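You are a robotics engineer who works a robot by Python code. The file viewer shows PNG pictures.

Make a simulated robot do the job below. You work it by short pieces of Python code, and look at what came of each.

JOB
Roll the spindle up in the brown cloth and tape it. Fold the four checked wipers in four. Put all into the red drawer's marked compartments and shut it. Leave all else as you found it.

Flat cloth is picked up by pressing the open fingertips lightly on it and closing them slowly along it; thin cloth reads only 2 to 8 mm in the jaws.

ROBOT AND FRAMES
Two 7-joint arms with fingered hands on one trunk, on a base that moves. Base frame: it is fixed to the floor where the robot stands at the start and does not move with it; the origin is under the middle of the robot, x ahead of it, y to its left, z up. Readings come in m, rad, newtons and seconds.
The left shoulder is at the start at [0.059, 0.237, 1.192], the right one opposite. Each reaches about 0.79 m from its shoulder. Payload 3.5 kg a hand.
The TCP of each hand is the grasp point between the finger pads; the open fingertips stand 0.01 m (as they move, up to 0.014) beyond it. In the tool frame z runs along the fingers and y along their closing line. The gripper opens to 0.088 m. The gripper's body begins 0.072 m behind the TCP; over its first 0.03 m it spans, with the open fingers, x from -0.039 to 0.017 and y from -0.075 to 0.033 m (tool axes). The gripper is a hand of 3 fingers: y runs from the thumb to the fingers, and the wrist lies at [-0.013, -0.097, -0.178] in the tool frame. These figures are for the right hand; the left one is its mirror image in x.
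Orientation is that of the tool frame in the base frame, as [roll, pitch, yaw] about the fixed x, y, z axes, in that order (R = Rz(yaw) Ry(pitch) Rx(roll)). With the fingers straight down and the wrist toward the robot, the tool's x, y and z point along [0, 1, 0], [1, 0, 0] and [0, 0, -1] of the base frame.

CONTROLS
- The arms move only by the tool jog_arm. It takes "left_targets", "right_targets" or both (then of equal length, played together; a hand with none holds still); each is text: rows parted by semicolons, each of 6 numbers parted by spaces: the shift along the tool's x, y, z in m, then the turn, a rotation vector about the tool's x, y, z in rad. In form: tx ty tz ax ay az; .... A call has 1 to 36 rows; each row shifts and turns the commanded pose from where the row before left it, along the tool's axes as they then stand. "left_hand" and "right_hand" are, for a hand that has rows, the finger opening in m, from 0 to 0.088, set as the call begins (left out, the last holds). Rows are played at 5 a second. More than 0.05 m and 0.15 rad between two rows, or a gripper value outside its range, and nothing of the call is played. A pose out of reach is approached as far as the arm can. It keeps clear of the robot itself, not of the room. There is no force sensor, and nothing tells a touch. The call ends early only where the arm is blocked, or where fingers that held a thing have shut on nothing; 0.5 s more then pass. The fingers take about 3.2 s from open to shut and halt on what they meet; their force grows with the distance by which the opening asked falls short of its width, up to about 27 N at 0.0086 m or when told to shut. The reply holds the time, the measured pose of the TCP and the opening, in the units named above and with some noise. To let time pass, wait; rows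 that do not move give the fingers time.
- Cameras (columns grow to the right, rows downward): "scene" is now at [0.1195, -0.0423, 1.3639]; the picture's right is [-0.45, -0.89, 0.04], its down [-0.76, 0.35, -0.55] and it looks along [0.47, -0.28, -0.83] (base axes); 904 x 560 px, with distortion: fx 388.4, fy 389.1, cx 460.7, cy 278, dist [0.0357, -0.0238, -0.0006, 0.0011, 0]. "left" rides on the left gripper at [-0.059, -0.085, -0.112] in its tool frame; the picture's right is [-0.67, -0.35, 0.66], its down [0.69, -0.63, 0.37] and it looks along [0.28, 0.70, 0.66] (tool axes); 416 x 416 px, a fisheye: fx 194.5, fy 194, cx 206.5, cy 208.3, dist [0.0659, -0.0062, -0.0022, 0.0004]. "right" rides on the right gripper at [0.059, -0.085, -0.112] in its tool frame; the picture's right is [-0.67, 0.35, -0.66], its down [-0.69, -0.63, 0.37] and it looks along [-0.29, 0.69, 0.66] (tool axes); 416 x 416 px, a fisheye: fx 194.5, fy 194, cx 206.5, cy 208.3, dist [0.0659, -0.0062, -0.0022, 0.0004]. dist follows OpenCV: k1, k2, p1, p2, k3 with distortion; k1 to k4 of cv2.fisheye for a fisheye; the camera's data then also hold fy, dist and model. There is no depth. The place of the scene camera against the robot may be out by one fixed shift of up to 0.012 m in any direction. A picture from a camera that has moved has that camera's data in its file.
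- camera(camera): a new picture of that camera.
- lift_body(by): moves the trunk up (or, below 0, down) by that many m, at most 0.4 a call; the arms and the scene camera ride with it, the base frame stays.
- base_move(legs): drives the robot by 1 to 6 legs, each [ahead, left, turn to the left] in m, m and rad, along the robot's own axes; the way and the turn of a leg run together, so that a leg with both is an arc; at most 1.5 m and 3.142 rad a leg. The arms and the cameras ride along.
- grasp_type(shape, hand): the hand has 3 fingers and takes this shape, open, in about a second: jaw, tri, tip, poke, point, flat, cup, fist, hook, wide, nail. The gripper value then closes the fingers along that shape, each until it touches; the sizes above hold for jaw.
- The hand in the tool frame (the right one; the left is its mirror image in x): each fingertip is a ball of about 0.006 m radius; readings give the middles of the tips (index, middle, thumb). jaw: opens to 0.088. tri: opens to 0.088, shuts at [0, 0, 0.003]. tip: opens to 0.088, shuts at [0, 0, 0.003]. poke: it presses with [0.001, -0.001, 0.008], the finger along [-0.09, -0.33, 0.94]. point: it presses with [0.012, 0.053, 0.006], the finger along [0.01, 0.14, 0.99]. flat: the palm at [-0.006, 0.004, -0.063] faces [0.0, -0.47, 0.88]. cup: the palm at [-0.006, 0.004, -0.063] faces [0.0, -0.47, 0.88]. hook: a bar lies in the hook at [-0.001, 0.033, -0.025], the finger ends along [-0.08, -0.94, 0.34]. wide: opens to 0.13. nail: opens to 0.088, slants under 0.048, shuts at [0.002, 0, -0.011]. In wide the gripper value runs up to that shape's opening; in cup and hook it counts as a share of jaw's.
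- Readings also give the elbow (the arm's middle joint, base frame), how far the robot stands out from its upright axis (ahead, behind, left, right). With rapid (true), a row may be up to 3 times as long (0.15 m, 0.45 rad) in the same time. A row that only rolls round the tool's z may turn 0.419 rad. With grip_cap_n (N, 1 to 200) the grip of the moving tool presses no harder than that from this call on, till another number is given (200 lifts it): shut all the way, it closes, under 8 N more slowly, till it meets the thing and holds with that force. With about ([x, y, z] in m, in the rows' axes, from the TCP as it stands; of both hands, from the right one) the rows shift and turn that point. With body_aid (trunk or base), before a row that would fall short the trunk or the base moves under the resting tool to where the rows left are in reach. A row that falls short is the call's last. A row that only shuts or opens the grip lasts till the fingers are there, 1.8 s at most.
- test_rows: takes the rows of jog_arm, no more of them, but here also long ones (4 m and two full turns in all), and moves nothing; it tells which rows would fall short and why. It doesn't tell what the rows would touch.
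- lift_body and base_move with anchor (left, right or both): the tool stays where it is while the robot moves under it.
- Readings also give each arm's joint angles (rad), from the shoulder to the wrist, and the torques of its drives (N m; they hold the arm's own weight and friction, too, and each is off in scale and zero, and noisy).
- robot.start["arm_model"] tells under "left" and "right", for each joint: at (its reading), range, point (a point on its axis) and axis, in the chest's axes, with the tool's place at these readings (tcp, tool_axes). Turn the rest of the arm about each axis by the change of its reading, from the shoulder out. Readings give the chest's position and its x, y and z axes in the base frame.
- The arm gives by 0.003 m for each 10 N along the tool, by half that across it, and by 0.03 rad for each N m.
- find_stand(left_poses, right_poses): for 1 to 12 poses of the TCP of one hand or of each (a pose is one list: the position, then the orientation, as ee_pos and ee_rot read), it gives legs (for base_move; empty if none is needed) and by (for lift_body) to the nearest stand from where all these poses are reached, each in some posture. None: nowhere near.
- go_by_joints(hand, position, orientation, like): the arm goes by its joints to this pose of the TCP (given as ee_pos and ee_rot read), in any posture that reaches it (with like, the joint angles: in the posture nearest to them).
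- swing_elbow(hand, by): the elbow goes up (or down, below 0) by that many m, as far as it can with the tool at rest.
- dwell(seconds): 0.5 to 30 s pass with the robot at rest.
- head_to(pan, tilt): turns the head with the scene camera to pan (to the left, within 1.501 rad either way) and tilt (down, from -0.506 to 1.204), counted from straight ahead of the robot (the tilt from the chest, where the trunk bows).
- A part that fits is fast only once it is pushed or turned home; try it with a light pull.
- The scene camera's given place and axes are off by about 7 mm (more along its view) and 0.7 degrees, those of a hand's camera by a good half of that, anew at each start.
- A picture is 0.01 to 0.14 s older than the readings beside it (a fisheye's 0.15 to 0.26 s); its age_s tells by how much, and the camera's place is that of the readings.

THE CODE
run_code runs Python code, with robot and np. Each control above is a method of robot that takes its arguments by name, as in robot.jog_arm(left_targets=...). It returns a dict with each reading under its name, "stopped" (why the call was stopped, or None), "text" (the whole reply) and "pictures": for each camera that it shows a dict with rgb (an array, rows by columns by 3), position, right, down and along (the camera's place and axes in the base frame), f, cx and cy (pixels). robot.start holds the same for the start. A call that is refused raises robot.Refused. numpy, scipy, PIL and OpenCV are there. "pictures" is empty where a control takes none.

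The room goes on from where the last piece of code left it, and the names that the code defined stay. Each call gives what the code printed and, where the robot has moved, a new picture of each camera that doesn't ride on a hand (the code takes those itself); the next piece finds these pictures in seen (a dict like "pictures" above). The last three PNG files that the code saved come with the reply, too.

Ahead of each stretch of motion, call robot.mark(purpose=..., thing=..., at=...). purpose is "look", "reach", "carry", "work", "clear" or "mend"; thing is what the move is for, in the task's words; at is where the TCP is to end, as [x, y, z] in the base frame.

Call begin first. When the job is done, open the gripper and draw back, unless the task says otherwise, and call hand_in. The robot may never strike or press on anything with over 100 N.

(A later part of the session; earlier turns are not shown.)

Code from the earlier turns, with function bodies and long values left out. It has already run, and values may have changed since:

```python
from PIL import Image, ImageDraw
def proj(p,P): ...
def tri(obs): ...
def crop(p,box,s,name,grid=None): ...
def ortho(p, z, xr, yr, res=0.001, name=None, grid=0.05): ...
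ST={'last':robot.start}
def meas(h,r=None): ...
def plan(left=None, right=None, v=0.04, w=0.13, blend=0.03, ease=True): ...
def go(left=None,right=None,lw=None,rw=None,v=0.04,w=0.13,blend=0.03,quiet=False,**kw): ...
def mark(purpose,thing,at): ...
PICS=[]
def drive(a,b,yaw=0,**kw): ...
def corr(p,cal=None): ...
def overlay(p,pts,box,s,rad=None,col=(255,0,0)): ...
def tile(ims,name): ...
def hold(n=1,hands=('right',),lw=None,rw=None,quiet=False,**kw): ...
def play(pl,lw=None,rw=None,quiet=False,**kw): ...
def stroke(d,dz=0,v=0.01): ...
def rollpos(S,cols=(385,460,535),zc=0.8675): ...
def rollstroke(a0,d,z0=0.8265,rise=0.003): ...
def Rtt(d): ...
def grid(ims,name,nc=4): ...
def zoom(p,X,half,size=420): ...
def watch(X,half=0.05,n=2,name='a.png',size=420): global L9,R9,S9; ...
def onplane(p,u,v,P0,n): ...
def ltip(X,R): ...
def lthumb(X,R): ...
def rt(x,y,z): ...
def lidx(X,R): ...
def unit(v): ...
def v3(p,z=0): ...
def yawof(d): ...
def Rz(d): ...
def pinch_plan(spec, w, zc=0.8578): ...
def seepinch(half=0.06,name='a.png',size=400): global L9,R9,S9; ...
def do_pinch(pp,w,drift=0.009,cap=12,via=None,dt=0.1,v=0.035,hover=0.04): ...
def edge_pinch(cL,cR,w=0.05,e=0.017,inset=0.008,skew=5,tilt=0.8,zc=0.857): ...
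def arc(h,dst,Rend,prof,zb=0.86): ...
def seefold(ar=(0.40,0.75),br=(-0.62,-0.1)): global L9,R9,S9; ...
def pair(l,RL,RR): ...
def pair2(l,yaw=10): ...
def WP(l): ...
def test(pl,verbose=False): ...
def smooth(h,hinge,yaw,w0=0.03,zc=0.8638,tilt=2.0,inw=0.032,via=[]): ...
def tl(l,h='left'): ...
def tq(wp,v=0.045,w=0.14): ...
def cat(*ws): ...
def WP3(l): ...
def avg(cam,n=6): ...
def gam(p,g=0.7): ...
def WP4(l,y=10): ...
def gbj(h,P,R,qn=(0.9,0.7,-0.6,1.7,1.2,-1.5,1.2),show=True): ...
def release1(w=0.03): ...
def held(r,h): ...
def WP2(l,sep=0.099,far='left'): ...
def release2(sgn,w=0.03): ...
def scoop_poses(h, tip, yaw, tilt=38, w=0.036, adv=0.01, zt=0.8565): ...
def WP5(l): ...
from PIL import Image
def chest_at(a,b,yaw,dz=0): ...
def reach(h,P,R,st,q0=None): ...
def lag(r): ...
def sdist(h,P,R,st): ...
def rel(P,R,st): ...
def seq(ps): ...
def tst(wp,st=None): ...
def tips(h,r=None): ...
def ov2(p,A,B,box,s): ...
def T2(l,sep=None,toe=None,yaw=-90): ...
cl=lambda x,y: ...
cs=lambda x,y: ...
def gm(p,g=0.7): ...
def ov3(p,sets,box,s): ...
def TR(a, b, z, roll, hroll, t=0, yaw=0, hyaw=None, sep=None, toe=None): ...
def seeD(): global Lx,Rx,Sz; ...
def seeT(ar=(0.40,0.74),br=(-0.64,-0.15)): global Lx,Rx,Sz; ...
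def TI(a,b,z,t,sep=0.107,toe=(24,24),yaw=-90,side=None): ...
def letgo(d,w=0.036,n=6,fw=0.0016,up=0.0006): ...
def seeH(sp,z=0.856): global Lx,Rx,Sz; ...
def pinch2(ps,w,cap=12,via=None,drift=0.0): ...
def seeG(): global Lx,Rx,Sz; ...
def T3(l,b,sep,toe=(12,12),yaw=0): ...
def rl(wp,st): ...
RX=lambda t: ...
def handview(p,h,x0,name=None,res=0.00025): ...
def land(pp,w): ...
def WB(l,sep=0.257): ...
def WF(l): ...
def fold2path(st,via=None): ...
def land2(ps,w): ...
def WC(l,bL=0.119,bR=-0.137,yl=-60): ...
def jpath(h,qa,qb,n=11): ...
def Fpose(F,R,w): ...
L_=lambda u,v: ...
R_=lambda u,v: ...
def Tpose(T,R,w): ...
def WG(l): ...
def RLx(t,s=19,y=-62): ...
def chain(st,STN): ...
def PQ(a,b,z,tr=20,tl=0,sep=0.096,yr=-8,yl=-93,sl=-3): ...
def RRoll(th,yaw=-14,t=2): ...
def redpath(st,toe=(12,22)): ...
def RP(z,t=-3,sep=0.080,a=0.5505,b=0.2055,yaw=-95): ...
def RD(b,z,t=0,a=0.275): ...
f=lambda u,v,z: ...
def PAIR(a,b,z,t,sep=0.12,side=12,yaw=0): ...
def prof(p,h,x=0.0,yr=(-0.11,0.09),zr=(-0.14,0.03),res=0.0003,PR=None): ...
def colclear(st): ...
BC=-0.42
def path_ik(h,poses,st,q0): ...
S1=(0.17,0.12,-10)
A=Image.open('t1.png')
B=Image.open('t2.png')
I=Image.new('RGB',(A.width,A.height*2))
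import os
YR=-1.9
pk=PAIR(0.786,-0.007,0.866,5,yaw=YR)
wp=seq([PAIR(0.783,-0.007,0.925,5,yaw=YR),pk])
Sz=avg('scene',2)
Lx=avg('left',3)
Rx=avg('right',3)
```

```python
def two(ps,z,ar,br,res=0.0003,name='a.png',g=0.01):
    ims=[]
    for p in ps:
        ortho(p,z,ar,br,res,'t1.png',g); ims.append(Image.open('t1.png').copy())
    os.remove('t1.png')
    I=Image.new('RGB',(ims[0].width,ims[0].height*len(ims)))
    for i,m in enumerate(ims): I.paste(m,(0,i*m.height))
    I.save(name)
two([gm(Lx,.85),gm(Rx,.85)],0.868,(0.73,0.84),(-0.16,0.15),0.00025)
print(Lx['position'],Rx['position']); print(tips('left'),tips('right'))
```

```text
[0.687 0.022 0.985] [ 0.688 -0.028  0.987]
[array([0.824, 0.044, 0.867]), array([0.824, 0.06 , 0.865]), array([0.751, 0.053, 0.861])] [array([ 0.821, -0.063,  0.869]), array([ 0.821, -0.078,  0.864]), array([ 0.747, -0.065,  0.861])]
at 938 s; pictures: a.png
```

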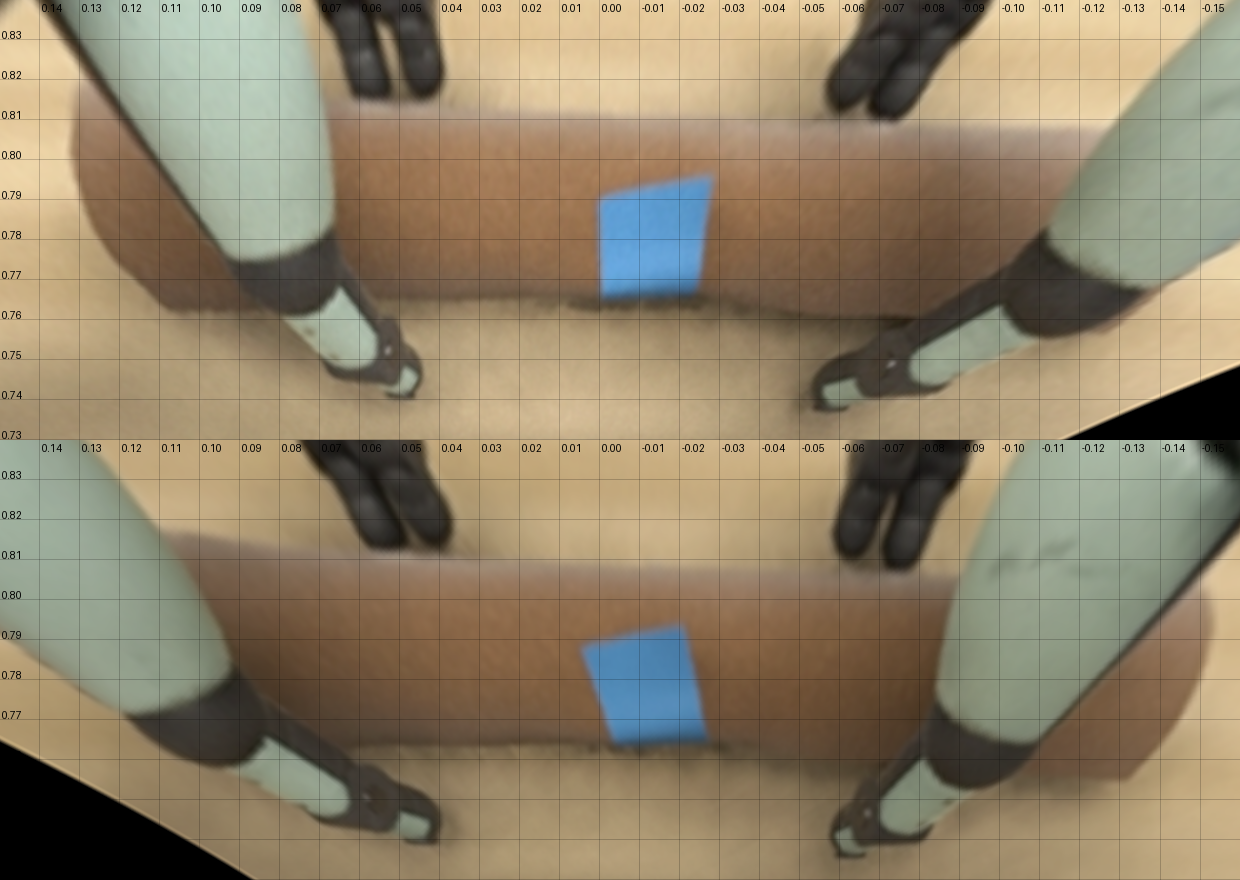

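```python
r=hold(1,('left','right'),lw=0.0,rw=0.0)
print(tips('left'),tips('right'))
```

```text
left [0.788 0.052 0.866] dP [-0.  -0.8 -0.5] dR 0.002 w 0.0179 elb [0.57  0.329 1.18 ] q [1.597, 0.527, -1.84, 1.333, 0.998, -0.906, 2.15]
right [ 0.784 -0.069  0.866] dP [ 0.2 -1.6 -0.5] dR 0.005 w 0.0162 elb [ 0.437 -0.271  1.1  ] q [1.22, 0.661, -1.262, 1.292, 1.016, -0.841, 1.312]
base [0.169 0.122] -9.3 chest [0.174 0.118 1.184] t 940.7 stopped None
[array([0.802, 0.044, 0.864]), array([0.803, 0.06 , 0.86 ]), array([0.763, 0.052, 0.86 ])] [array([ 0.799, -0.063,  0.863]), array([ 0.798, -0.075,  0.861]), array([ 0.759, -0.065,  0.86 ])]
at 941 s; pictures: scene
```

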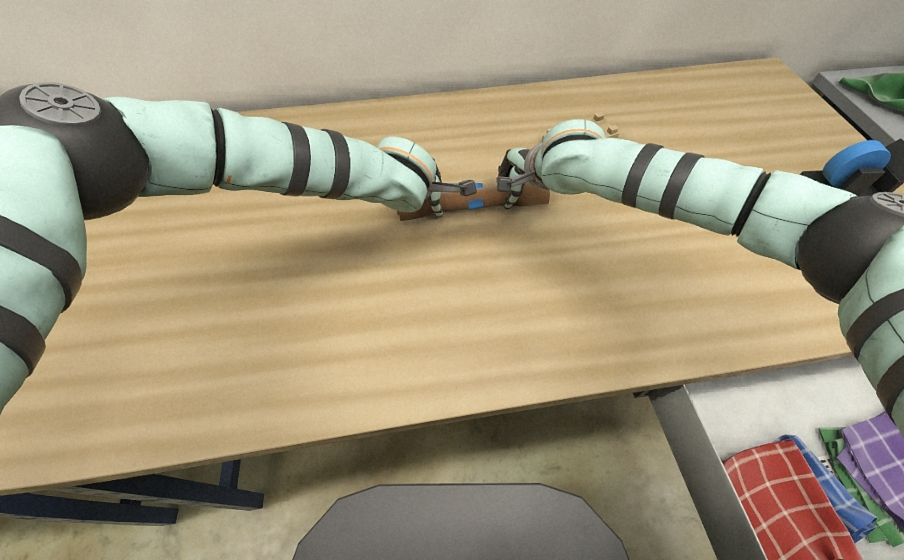

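```python
Sz=avg('scene',3); Lx=avg('left',3); Rx=avg('right',3)
tile([overlay(gm(Lx,.85),[],(120,40,416,336),3),overlay(gm(Rx,.85),[],(0,40,296,336),3)],'b.png')
crop(Sz,(380,140,570,240),7,'a.png')
two([gm(Lx,.85),gm(Rx,.85)],0.868,(0.73,0.85),(-0.16,0.15),0.00025,'c.png')
```

```text
at 946 s; pictures: b.png, a.png, c.png
```

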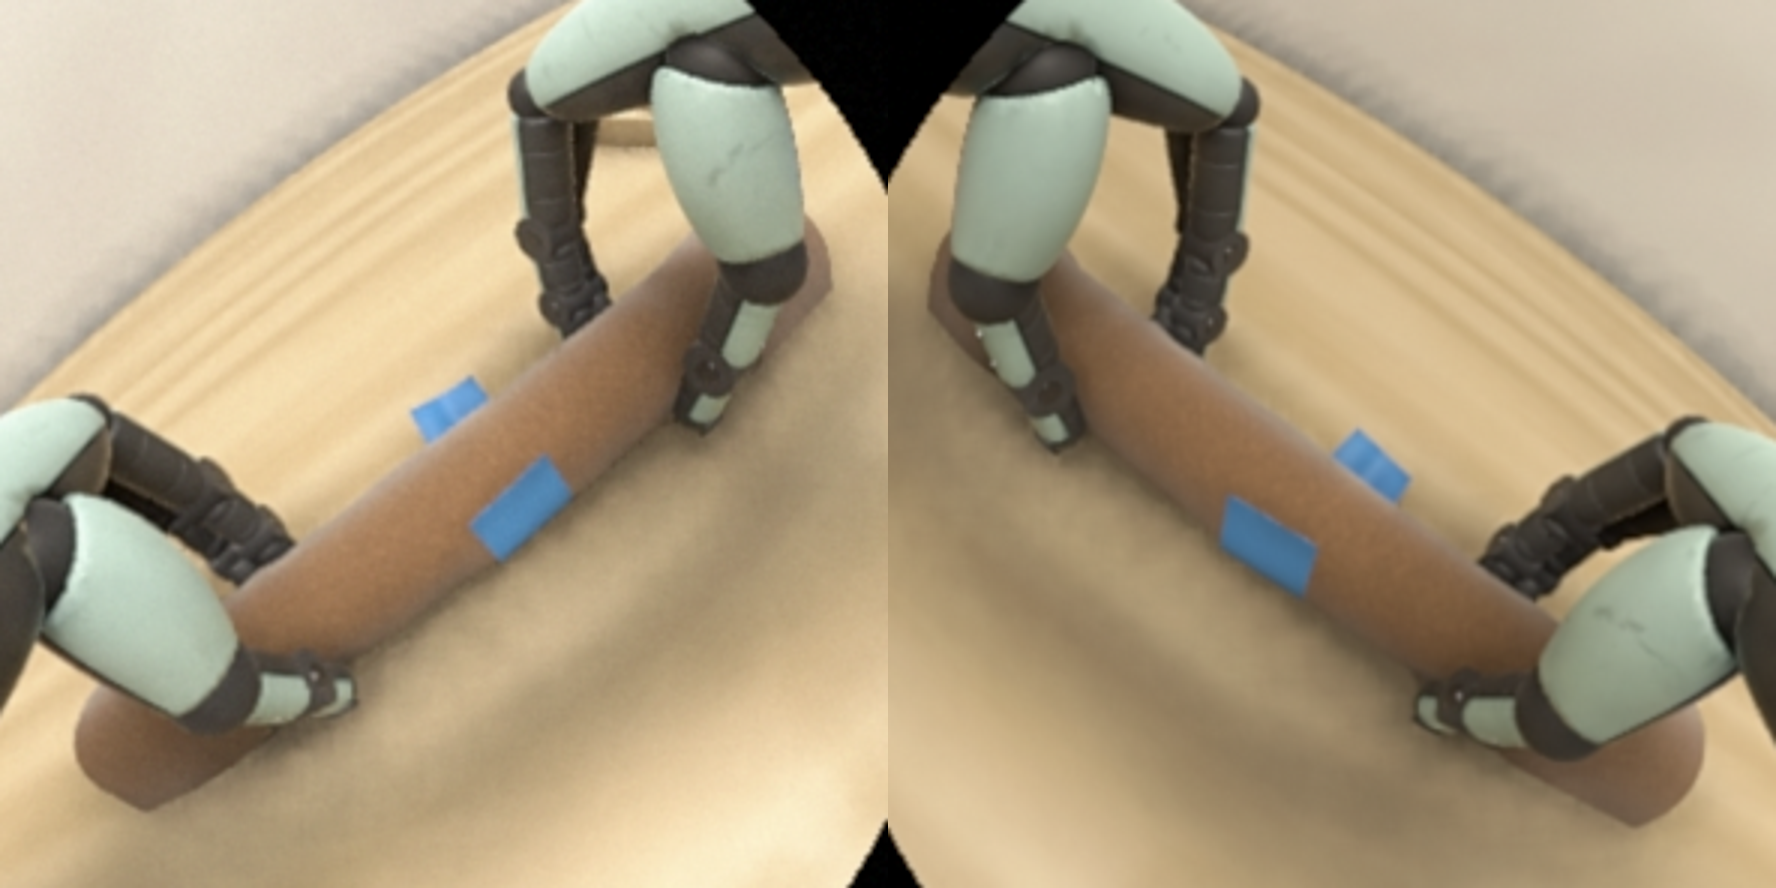

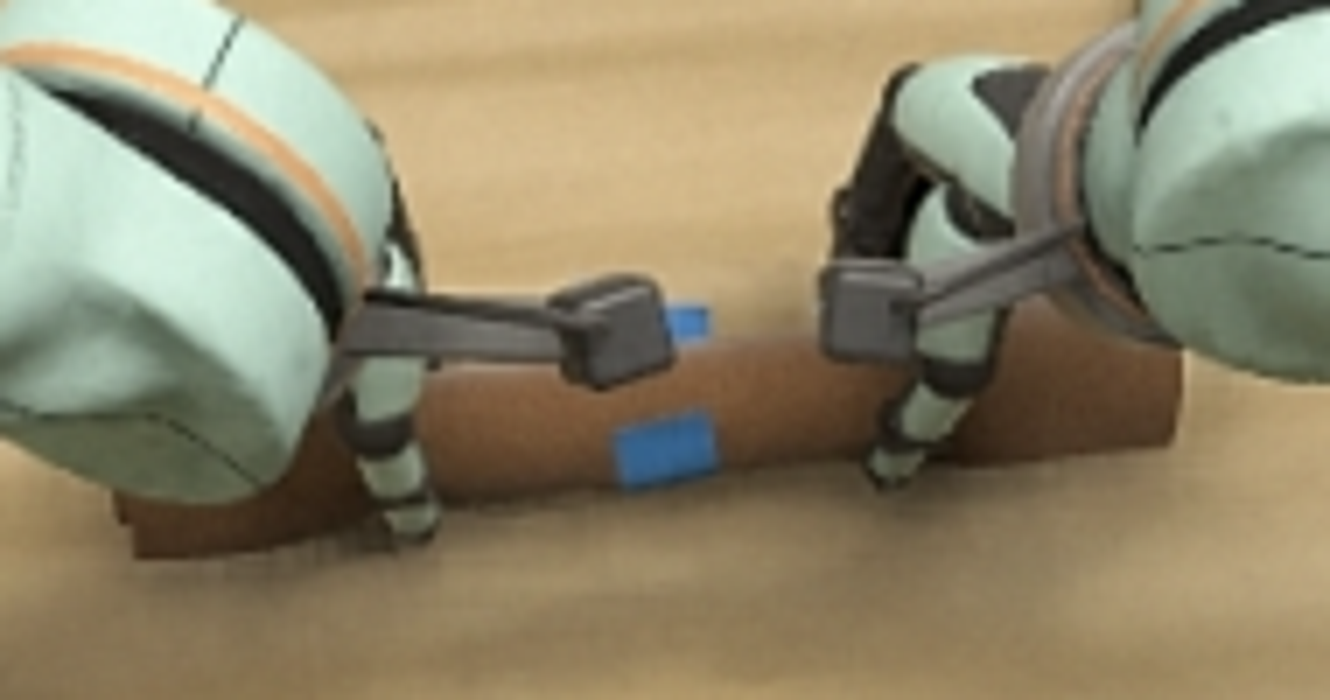

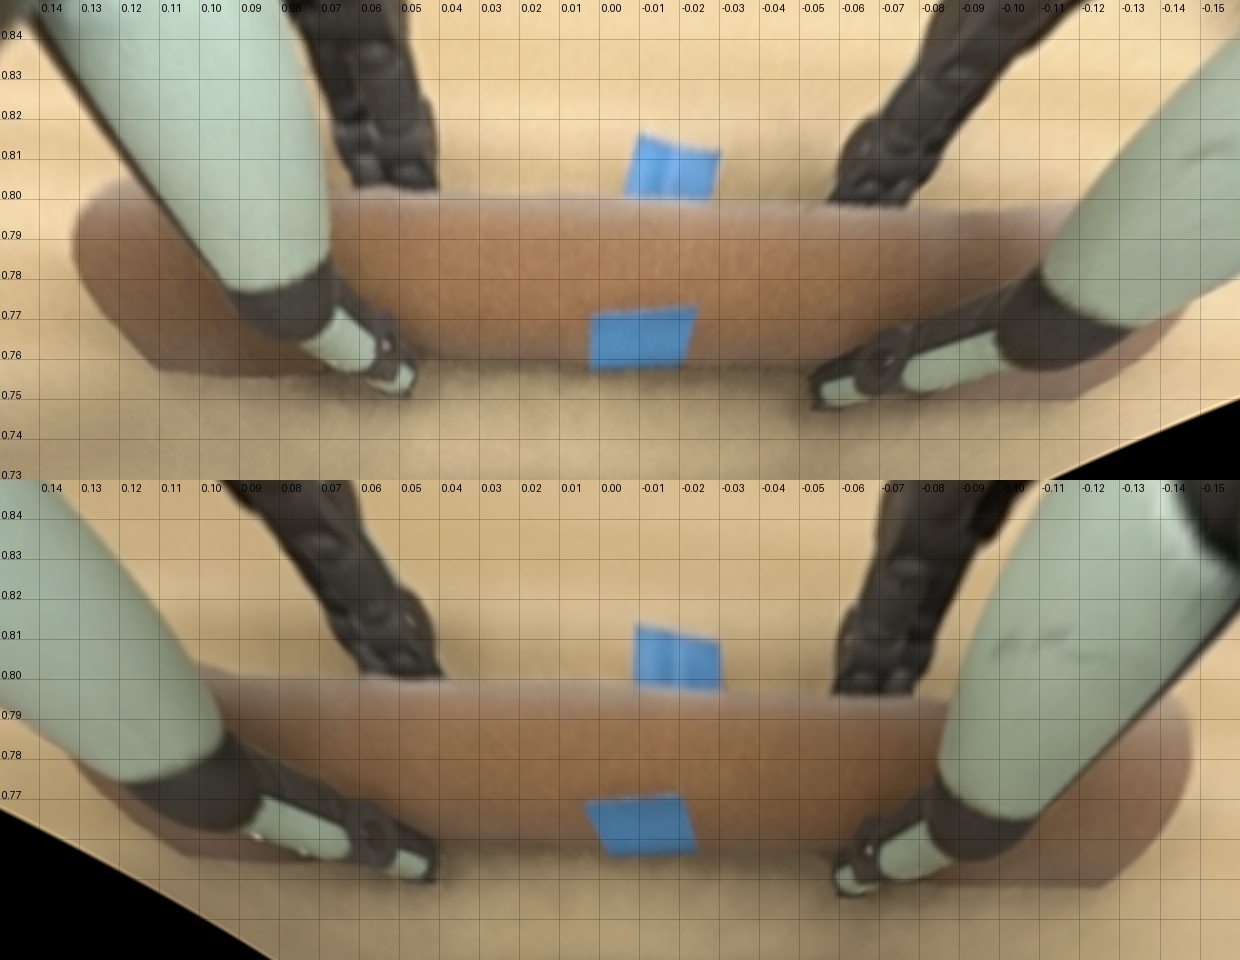

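```python
def px(x,y,box,s): return (x/s+box[0]-.5,y/s+box[1]-.5)
bl=(120,40);br_=(0,40)
for nm,l,r_ in (('tail left',(410,409),(1360-888,429)),('tail right',(474,376),(1411-888,479)),('head left',(470,526),(1228-888,494)),('head right',(547,455),(1318-888,545))):
    try: print(nm,tri([(Lx,*px(*l,bl,3)),(Rx,*px(*r_,br_,3))]))
    except Exception as e: print(e)
```

```text
tail left (array([ 0.814, -0.009,  0.87 ]), [0.0011, 0.0011])
tail right (array([ 0.809, -0.03 ,  0.869]), [0.0007, 0.0007])
head left (array([0.766, 0.003, 0.874]), [0.0007, 0.0007])
head right (array([ 0.766, -0.021,  0.877]), [0.0003, 0.0003])
at 946 s; pictures: none, as the robot has not moved
```

```python
last=None
for i,p in enumerate(PICS):
    s=p.get('state')
    if not s: continue
    t=s['time_s']
    if t!=last and t<520:
        l=meas('left',s)[0]; r_=meas('right',s)[0]
        print(i,p['cam'],t,l.round(3),s['left_width'],r_.round(3),s['right_width']); last=t
```

```text
] 0.0879 [ 0.91  -0.253  0.884] 0.049
11 right 19.7 [0.611 0.216 1.   ] 0.0879 [ 0.91  -0.252  0.92 ] 0.0185
12 scene 26.3 [0.504 0.215 0.999] 0.0879 [ 0.558 -0.004  0.889] 0.0171
15 right 29.5 [0.504 0.215 1.   ] 0.0879 [ 0.561 -0.004  0.861] 0.04
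17 scene 32.8 [0.496 0.11  0.866] 0.0339 [ 0.492 -0.115  0.865] 0.0398
20 scene 37.1 [0.501 0.106 0.86 ] 0.0 [ 0.496 -0.111  0.86 ] 0.0
23 scene 42.0 [0.534 0.106 0.906] 0.0 [ 0.53  -0.112  0.905] 0.0
26 left 46.3 [0.498 0.094 0.861] 0.0389 [ 0.529 -0.112  0.905] 0.0
27 scene 51.2 [0.504 0.086 0.86 ] 0.0 [ 0.529 -0.112  0.905] 0.0
30 scene 54.1 [0.533 0.103 0.906] 0.0 [ 0.53  -0.112  0.905] 0.0
33 scene 57.5 [0.58  0.107 0.895] 0.0 [ 0.576 -0.116  0.893] 0.0
36 scene 62.0 [0.598 0.105 0.915] 0.03 [ 0.594 -0.115  0.914] 0.0294
39 scene 65.9 [0.494 0.066 0.916] 0.0 [ 0.492 -0.077  0.915] 0.0806
44 scene 74.0 [0.558 0.065 0.828] 0.0 [ 0.558 -0.078  0.826] 0.0806
47 scene 76.2 [0.619 0.063 0.83 ] 0.0 [ 0.617 -0.078  0.829] 0.0806
50 scene 78.0 [0.563 0.066 0.847] 0.0 [ 0.563 -0.078  0.846] 0.0806
53 scene 81.5 [0.677 0.064 0.832] 0.0 [ 0.678 -0.078  0.832] 0.0806
56 scene 86.9 [0.607 0.065 0.848] 0.0 [ 0.607 -0.077  0.846] 0.0806
59 scene 90.1 [0.705 0.064 0.831] 0.0 [ 0.704 -0.079  0.83 ] 0.0806
62 scene 93.4 [0.62  0.099 0.931] 0.0 [ 0.619 -0.2    0.99 ] 0.0806
65 scene 96.7 [ 0.681 -0.365  0.931] 0.0 [ 0.681 -0.664  0.99 ] 0.0806
68 scene 99.3 [ 0.681 -0.364  0.931] 0.0 [ 0.677 -0.78   1.009] 0.0823
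71 right 101.6 [ 0.681 -0.364  0.931] 0.0 [ 0.682 -0.746  0.967] 0.0297
72 scene 103.5 [ 0.681 -0.364  0.931] 0.0 [ 0.682 -0.746  0.967] 0.0
75 scene 106.5 [ 0.681 -0.364  0.93 ] 0.0 [ 0.686 -0.687  1.02 ] 0.0
90 scene 117.7 [ 0.681 -0.364  0.931] 0.0 [ 0.642 -0.53   1.03 ] 0.0
96 scene 120.6 [0.719 0.082 0.931] 0.0 [ 0.678 -0.085  1.03 ] 0.0
99 scene 122.5 [0.618 0.109 0.873] 0.0 [ 0.636 -0.007  0.934] 0.0
102 scene 124.4 [0.636 0.078 0.85 ] 0.0 [ 0.636 -0.008  0.935] 0.0
105 scene 126.5 [0.653 0.036 0.862] 0.0 [ 0.636 -0.008  0.935] 0.0
108 scene 127.8 [0.671 0.039 0.858] 0.0 [ 0.636 -0.008  0.935] 0.0
114 scene 129.6 [0.699 0.035 0.855] 0.0 [ 0.644 -0.013  0.922] 0.0
120 scene 132.0 [0.722 0.045 0.842] 0.0 [ 0.633 -0.013  0.892] 0.0
126 scene 135.0 [0.691 0.031 0.831] 0.0 [ 0.632 -0.013  0.892] 0.0
129 scene 138.9 [0.69  0.031 0.831] 0.0 [ 0.596 -0.019  0.896] 0.0403
132 scene 143.4 [0.636 0.01  0.849] 0.0 [ 0.578 -0.271  0.96 ] 0.0403
135 scene 147.7 [ 0.716 -0.004  0.83 ] 0.0 [ 0.577 -0.272  0.96 ] 0.0403
138 scene 155.8 [ 0.69  -0.006  0.851] 0.0 [ 0.578 -0.271  0.96 ] 0.0403
141 scene 159.5 [ 0.803 -0.008  0.831] 0.0 [ 0.578 -0.272  0.96 ] 0.0403
144 scene 164.8 [0.69 0.1  0.95] 0.0809 [ 0.689 -0.136  0.96 ] 0.0403
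147 scene 167.9 [ 0.673 -0.252  0.95 ] 0.086 [ 0.671 -0.489  0.96 ] 0.0403
150 scene 175.0 [ 0.741 -0.258  0.861] 0.0 [ 0.729 -0.48   0.859] 0.0
153 scene 176.6 [ 0.736 -0.258  0.883] 0.0 [ 0.724 -0.48   0.882] 0.0
156 scene 185.9 [ 0.746 -0.283  0.86 ] 0.0014 [ 0.738 -0.458  0.86 ] 0.007
159 scene 187.7 [ 0.734 -0.283  0.892] 0.0008 [ 0.727 -0.457  0.892] 0.0062
162 scene 194.7 [ 0.488 -0.256  0.876] 0.0008 [ 0.481 -0.446  0.876] 0.0053
165 scene 197.6 [ 0.521 -0.251  0.885] 0.0008 [ 0.515 -0.451  0.885] 0.0042
168 scene 199.9 [ 0.635 -0.254  0.968] 0.0008 [ 0.628 -0.46   0.968] 0.0042
171 scene 203.4 [ 0.508 -0.247  0.874] 0.0008 [ 0.501 -0.451  0.874] 0.0042
172 scene 205.4 [ 0.483 -0.239  0.88 ] 0.0448 [ 0.476 -0.459  0.88 ] 0.0451
175 scene 209.5 [ 0.453 -0.269  0.89 ] 0.0686 [ 0.446 -0.446  0.891] 0.0708
178 scene 216.9 [ 0.548 -0.236  0.861] 0.0 [ 0.554 -0.481  0.861] 0.0006
181 scene 218.9 [ 0.552 -0.234  0.885] 0.0 [ 0.559 -0.482  0.884] 0.0
182 scene 222.1 [ 0.657 -0.231  1.025] 0.0 [ 0.664 -0.485  1.025] 0.0
186 scene 226.8 [ 0.49  -0.232  0.873] 0.0 [ 0.495 -0.484  0.873] 0.0
189 scene 229.7 [ 0.553 -0.231  0.94 ] 0.0 [ 0.558 -0.484  0.939] 0.0
192 scene 233.1 [ 0.749 -0.231  1.031] 0.0 [ 0.753 -0.484  1.031] 0.0
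195 scene 235.7 [ 0.749 -0.231  1.031] 0.0 [ 0.754 -0.484  1.031] 0.0
198 scene 238.5 [ 0.669 -0.216  0.961] 0.0 [ 0.674 -0.469  0.961] 0.0
201 scene 241.0 [ 0.786 -0.217  0.866] 0.0 [ 0.791 -0.47   0.866] 0.0
204 scene 244.8 [ 0.74  -0.198  0.95 ] 0.0538 [ 0.766 -0.47   0.95 ] 0.0538
207 scene 253.7 [ 0.767 -0.343  0.862] 0.0 [ 0.68  -0.338  0.862] 0.0
210 scene 255.7 [ 0.763 -0.343  1.017] 0.0 [ 0.672 -0.339  1.018] 0.0
213 scene 262.2 [ 0.58  -0.392  0.951] 0.0 [ 0.489 -0.389  0.95 ] 0.0
216 scene 264.4 [ 0.583 -0.518  0.871] 0.0 [ 0.492 -0.514  0.87 ] 0.0
219 scene 269.0 [ 0.619 -0.268  0.99 ] 0.0302 [ 0.515 -0.52   0.935] 0.0314
222 scene 275.3 [ 0.619 -0.268  0.989] 0.0302 [ 0.494 -0.43   0.864] 0.0862
225 scene 279.1 [ 0.759 -0.329  0.99 ] 0.0552 [ 0.741 -0.521  1.   ] 0.0557
228 scene 287.3 [ 0.758 -0.328  0.99 ] 0.0552 [ 0.814 -0.504  0.861] 0.0
231 scene 289.5 [ 0.699 -0.249  1.   ] 0.0552 [ 0.798 -0.495  0.951] 0.0
234 scene 292.9 [ 0.629 -0.189  1.   ] 0.0552 [ 0.698 -0.4    1.27 ] 0.0
240 scene 301.9 [ 0.63  -0.189  1.   ] 0.0552 [ 0.698 -0.4    1.27 ] 0.0
247 scene 308.8 [ 0.584 -0.281  1.03 ] 0.0552 [ 0.709 -0.42   1.291] 0.0
250 scene 312.2 [0.483 0.068 1.03 ] 0.0552 [ 0.608 -0.071  1.291] 0.0
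253 scene 321.3 [0.535 0.211 0.99 ] 0.0554 [ 0.409 -0.1    0.885] 0.0
256 scene 324.6 [0.535 0.211 0.99 ] 0.0554 [ 0.54  -0.1    0.866] 0.0
259 scene 328.0 [0.535 0.211 0.99 ] 0.0554 [ 0.725 -0.1    0.868] 0.0
262 scene 332.2 [0.534 0.05  0.871] 0.0252 [ 0.725 -0.101  0.868] 0.0
265 scene 340.1 [0.52  0.047 1.16 ] 0.0 [ 0.519 -0.216  1.16 ] 0.0
271 scene 346.1 [0.499 0.05  0.871] 0.0 [ 0.499 -0.217  0.871] 0.0
274 scene 349.8 [0.734 0.05  0.873] 0.0 [ 0.719 -0.217  0.866] 0.0
277 scene 352.4 [0.736 0.05  0.872] 0.0 [ 0.705 -0.241  0.908] 0.0252
292 scene 359.5 [0.736 0.051 0.872] 0.0 [ 0.722 -0.198  0.86 ] 0.0857
295 scene 363.0 [0.7   0.066 0.946] 0.0507 [ 0.615 -0.229  0.916] 0.0504
296 scene 374.3 [0.605 0.031 0.861] 0.0 [ 0.623 -0.218  0.861] 0.0011
299 scene 377.9 [0.375 0.032 0.92 ] 0.0 [ 0.375 -0.219  0.92 ] 0.0
302 scene 381.8 [0.601 0.032 0.867] 0.0 [ 0.601 -0.22   0.867] 0.0
305 scene 385.9 [0.61  0.02  0.946] 0.0487 [ 0.551 -0.23   0.945] 0.0498
308 scene 396.3 [ 0.595 -0.097  1.013] 0.0 [ 0.497 -0.098  1.011] 0.0
311 scene 401.3 [0.588 0.14  0.872] 0.0 [0.491 0.138 0.871] 0.0
314 scene 410.2 [0.6   0.478 0.96 ] 0.0493 [0.603 0.197 0.96 ] 0.0482
317 scene 417.3 [0.62  0.467 0.861] 0.0 [0.625 0.21  0.862] 0.0008
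320 scene 418.6 [0.621 0.467 0.891] 0.0 [0.626 0.209 0.891] 0.0
323 scene 422.4 [0.375 0.535 0.92 ] 0.0 [0.375 0.276 0.92 ] 0.0
324 scene 426.4 [0.611 0.535 0.867] 0.0 [0.612 0.275 0.867] 0.0
327 scene 430.1 [0.55  0.54  0.946] 0.0426 [0.611 0.29  0.946] 0.0428
330 scene 439.4 [0.504 0.415 0.894] 0.0 [0.599 0.416 0.894] 0.0
333 scene 441.2 [0.504 0.418 1.016] 0.0 [0.6   0.418 1.016] 0.0
336 scene 444.9 [0.495 0.299 0.953] 0.0 [0.591 0.298 0.954] 0.0
339 scene 452.6 [0.68  0.53  0.999] 0.0451 [0.699 0.189 1.   ] 0.0459
352 scene 454.6 [0.811 0.539 1.   ] 0.0451 [0.83  0.199 1.   ] 0.0459
361 scene 457.0 [0.932 0.435 0.869] 0.0196 [0.9   0.357 0.872] 0.0308
364 scene 461.8 [0.89  0.461 0.92 ] 0.0 [0.865 0.319 0.92 ] 0.0
367 scene 465.3 [0.72  0.441 1.18 ] 0.0 [0.719 0.279 1.18 ] 0.0
370 scene 473.3 [ 0.522 -0.068  1.196] 0.0 [ 0.522 -0.323  1.195] 0.0
373 scene 478.3 [ 0.501 -0.056  0.869] 0.0 [ 0.5   -0.323  0.87 ] 0.0
376 scene 483.1 [ 0.736 -0.059  0.873] 0.0 [ 0.739 -0.322  0.874] 0.0
388 scene 486.2 [ 0.489 -0.067  0.898] 0.0 [ 0.5   -0.329  0.9  ] 0.0
391 scene 491.6 [ 0.499 -0.068  0.886] 0.0 [ 0.52  -0.329  0.889] 0.0
394 scene 493.5 [ 0.465 -0.068  0.87 ] 0.0 [ 0.493 -0.329  0.87 ] 0.0
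395 scene 498.1 [ 0.551 -0.05   0.944] 0.0168 [ 0.521 -0.349  0.944] 0.0174
398 scene 507.6 [ 0.574 -0.188  0.894] 0.0 [ 0.479 -0.204  0.894] 0.0
401 scene 510.5 [ 0.594 -0.1    1.015] 0.0 [ 0.497 -0.1    1.015] 0.0
405 scene 514.0 [ 0.574 -0.326  0.869] 0.0 [ 0.477 -0.325  0.871] 0.0
408 scene 517.3 [ 0.573 -0.335  0.921] 0.0283 [ 0.477 -0.336  0.922] 0.0283
at 946 s; pictures: none, as the robot has not moved
```

```python
ims=[]
for i in (129,132,135,138,141,144):
    row=[]
    for j in range(i,i+3):
        p=corr(PICS[j])
        c=np.array([0.70 if i<140 else 0.78,-0.01,0.866])
        if i in(129,132): c[0]=0.64
        u,v=proj(p,c)[0]; hw=45 if p['cam']=='scene' else 80
        im=Image.fromarray(p['rgb']).crop((int(u-hw),int(v-hw),int(u+hw),int(v+hw))).resize((300,300),Image.BICUBIC)
        ImageDraw.Draw(im).text((3,3),'%d %s'%(j,p['cam']),fill=(255,0,0)); row.append(im)
    ims.append(row)
I=Image.new('RGB',(1800,900))
for k,row in enumerate(ims):
    for m,im in enumerate(row): I.paste(im,(k*300,m*300))
I.save('a.png')
```

```text
at 946 s; pictures: a.png
```

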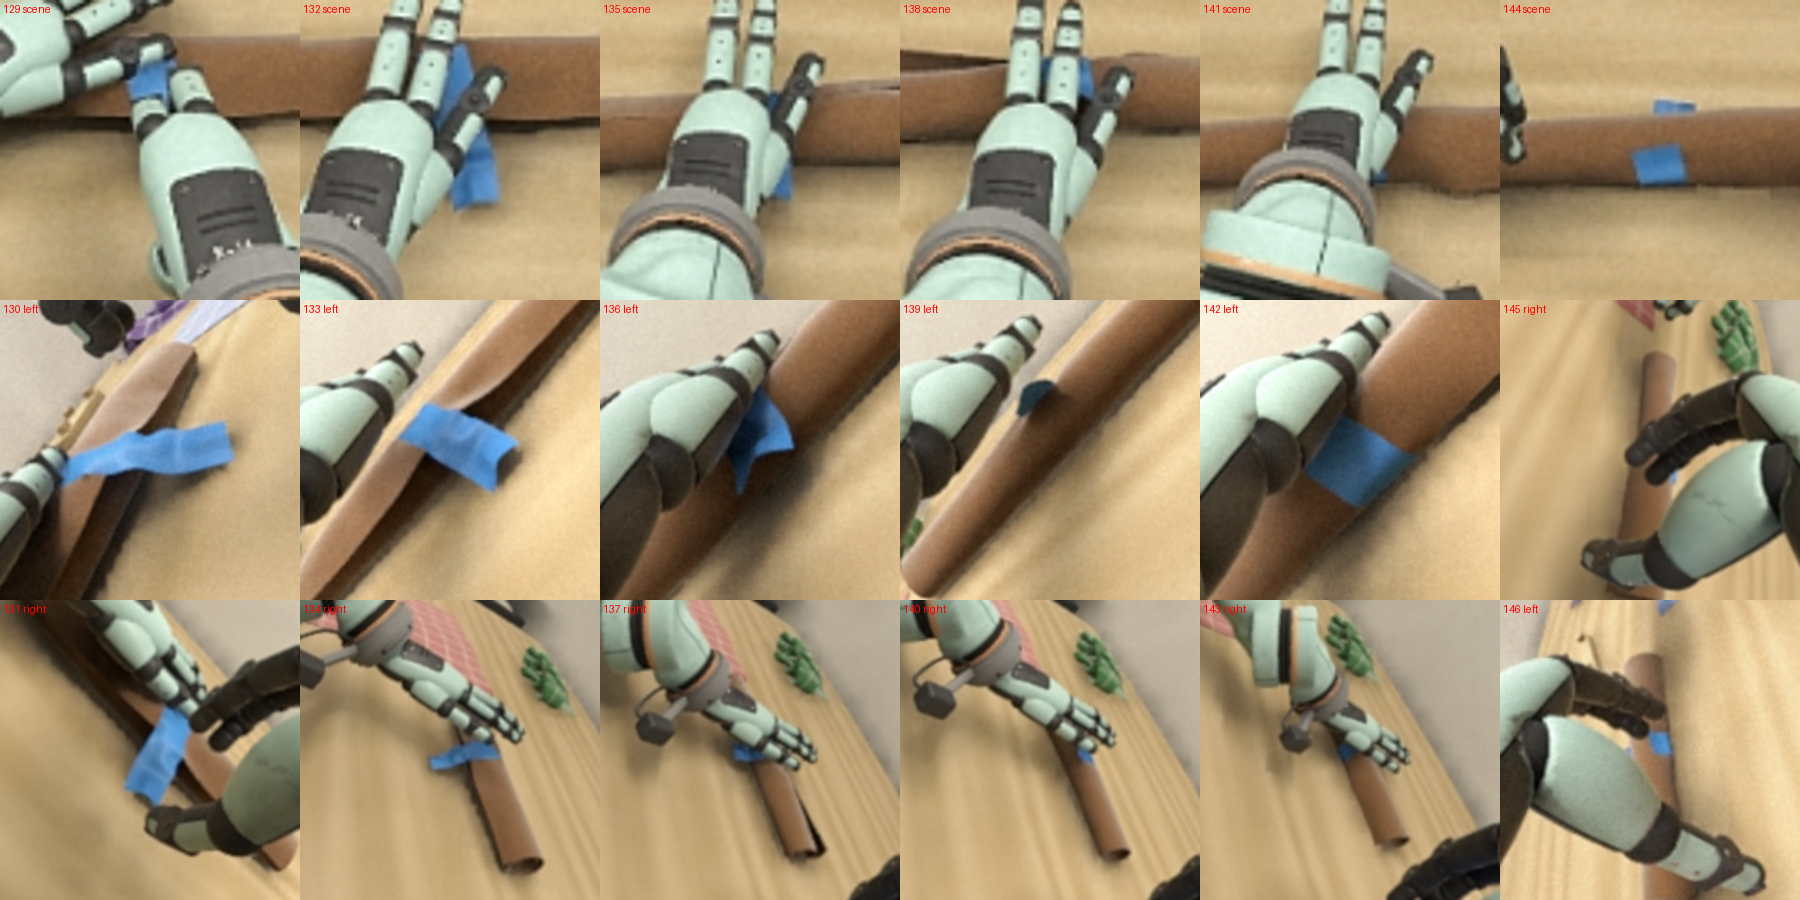

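```python
mark('work','tape on the rolled cloth',(0.828,-0.067,0.864))
p0=PAIR(0.786,-0.007,0.866,5,yaw=YR); p1=PAIR(0.788,-0.007,0.8638,5,yaw=YR); p2=PAIR(0.829,-0.0085,0.8638,5,yaw=YR)
pl=plan(**seq([p1,p2]),v=0.007,blend=0.002)
pl={h:[p0[h]]*4+pl[h] for h in pl}
print(tq(seq([p1,p2])),len(pl['left']))
play(pl,lw=0.044,rw=0.044)
Sz=avg('scene',2); Lx=avg('left',2); Rx=avg('right',2)
tile([overlay(gm(Lx,.85),[],(120,40,416,336),3),overlay(gm(Rx,.85),[],(0,40,296,336),3)],'b.png')
two([gm(Lx,.85),gm(Rx,.85)],0.867,(0.76,0.88),(-0.16,0.15),0.00025,'c.png')
```

```text
(1, 'OK') 12
left [0.83  0.051 0.864] dP [-0.7 -0.2 -0.1] dR 0.002 w 0.0442 elb [0.568 0.308 1.17 ] q [1.587, 0.449, -1.855, 1.084, 1.114, -0.757, 1.923]
right [ 0.826 -0.069  0.864] dP [-0.6 -0.5  0.5] dR 0.004 w 0.044 elb [ 0.458 -0.233  1.106] q [1.295, 0.536, -1.299, 0.993, 1.173, -0.724, 1.08]
base [0.169 0.122] -9.3 chest [0.174 0.118 1.184] t 950.1 stopped None
at 950 s; pictures: scene, b.png, c.png
```

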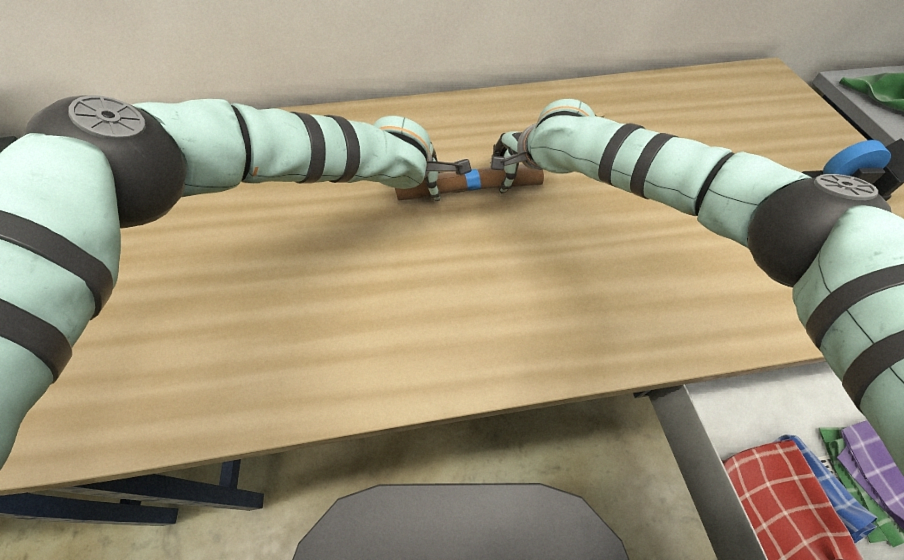

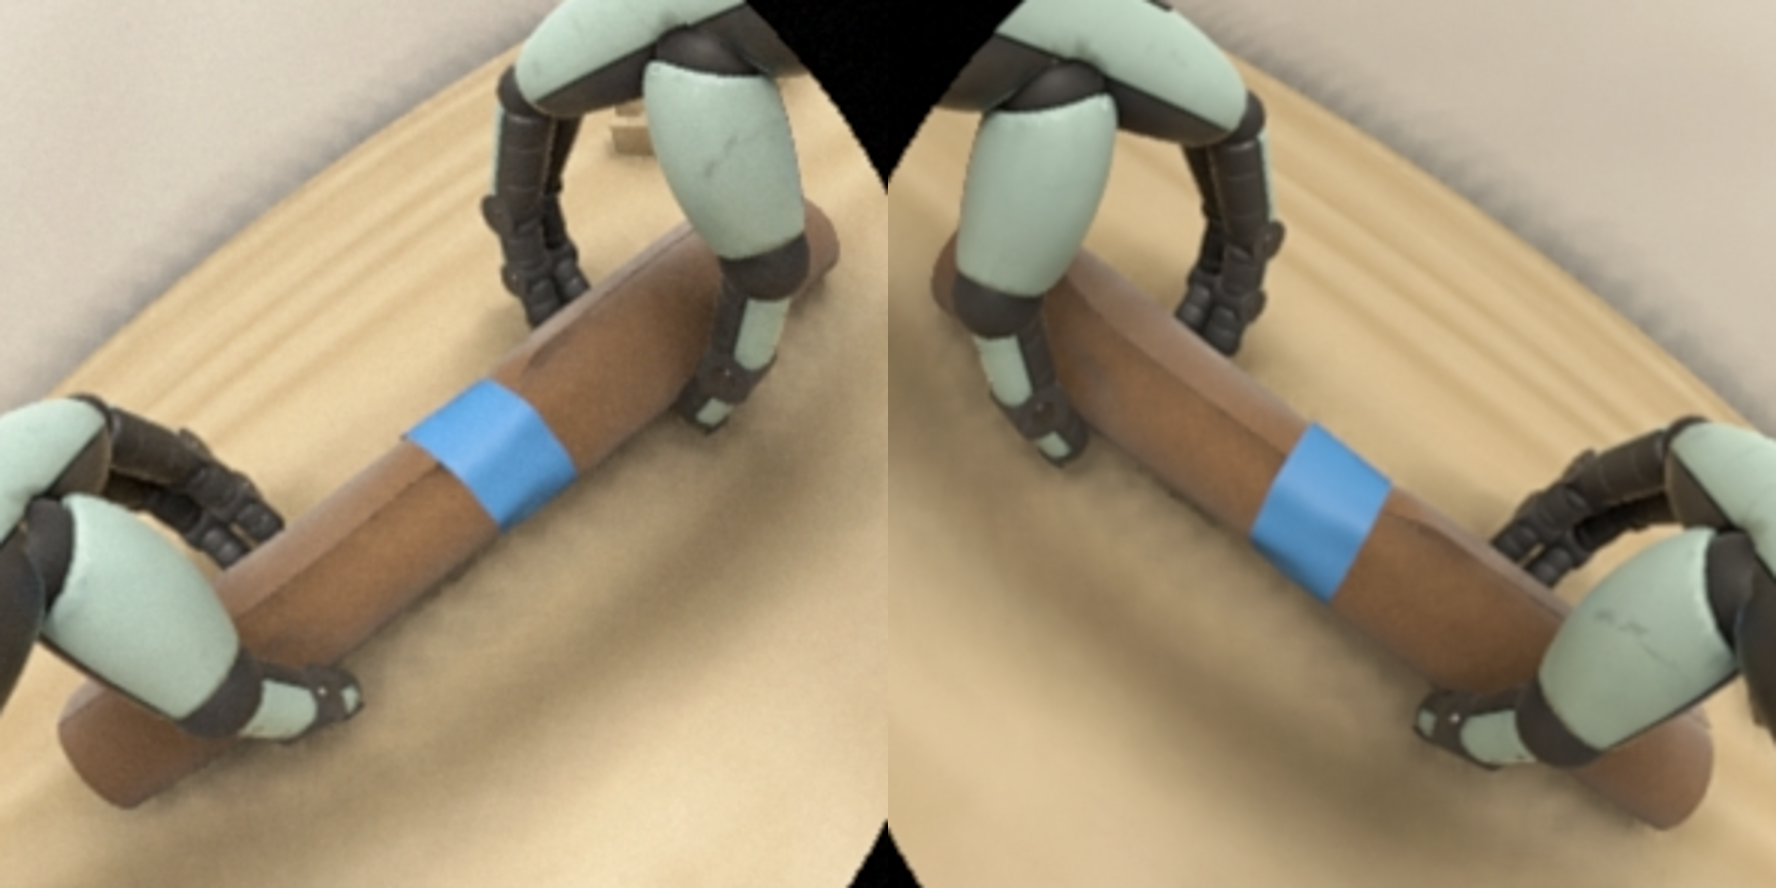

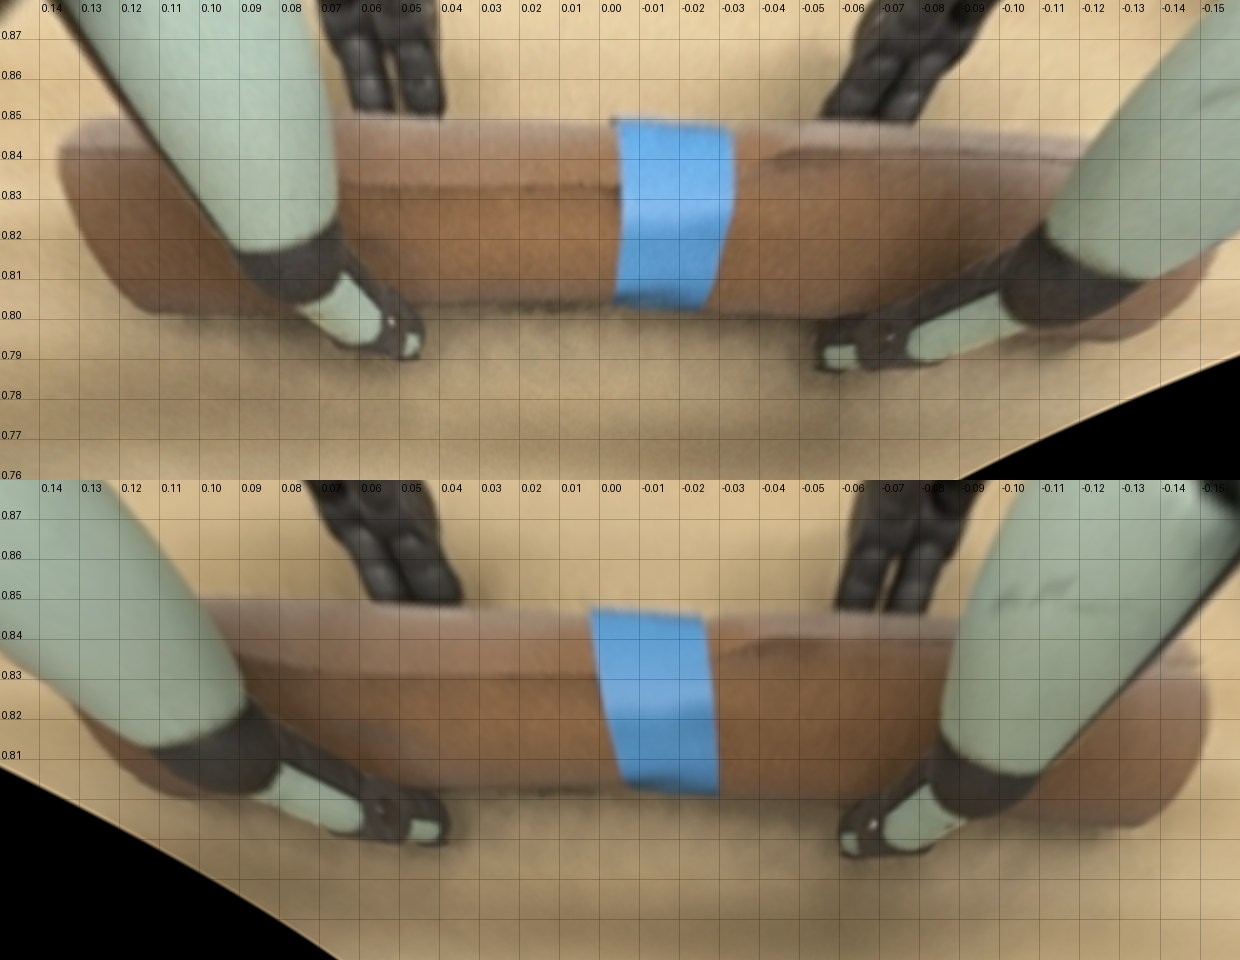

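```python
mark('reach','spindle rolled in the brown cloth',(0.828,-0.068,0.8665))
pk=PAIR(0.8295,-0.0085,0.8665,2,yaw=YR)
print(tq(seq([pk])),[round(sdist(h,*pk[h],(0.169,0.122,-9.3)),3) for h in pk])
play({h:[pk[h]]*7 for h in pk},lw=0.0,rw=0.0)
print(tips('left'),tips('right'))
wl,wr=ST['last']['left_width'],ST['last']['right_width']
if min(wl,wr)>0.012:
    mark('carry','spindle rolled in the brown cloth',(0.092,BC-0.06,0.72))
    go(**seq([PAIR(0.825,-0.0085,0.885,2,yaw=YR),PAIR(0.80,-0.012,0.915,0,yaw=YR)]),v=[0.01,0.015],blend=0.01)
    print(tips('left'),tips('right'))
Sz=avg('scene',1); Lx=avg('left',1); Rx=avg('right',1)
tile([overlay(gm(Lx,.85),[],(120,40,416,336),3),overlay(gm(Rx,.85),[],(0,40,296,336),3)],'b.png')
crop(Sz,(380,120,570,220),7,'a.png')
```

```text
(1, 'OK') [np.float64(0.541), np.float64(0.58)]
left [0.832 0.051 0.866] dP [ 0.  -0.3 -0.6] dR 0.002 w 0.0095 elb [0.569 0.305 1.172] q [1.597, 0.445, -1.847, 1.051, 1.237, -0.752, 1.813]
right [ 0.827 -0.069  0.866] dP [-0.6 -0.5 -0.5] dR 0.004 w 0.0162 elb [ 0.462 -0.226  1.11 ] q [1.316, 0.518, -1.29, 0.946, 1.293, -0.775, 1.005]
base [0.169 0.122] -9.3 chest [0.176 0.118 1.184] t 952.7 stopped None
[array([0.842, 0.045, 0.862]), array([0.842, 0.057, 0.86 ]), array([0.803, 0.05 , 0.862])] [array([ 0.843, -0.065,  0.864]), array([ 0.838, -0.077,  0.861]), array([ 0.803, -0.068,  0.862])]
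at 953 s; pictures: scene, b.png, a.png
```

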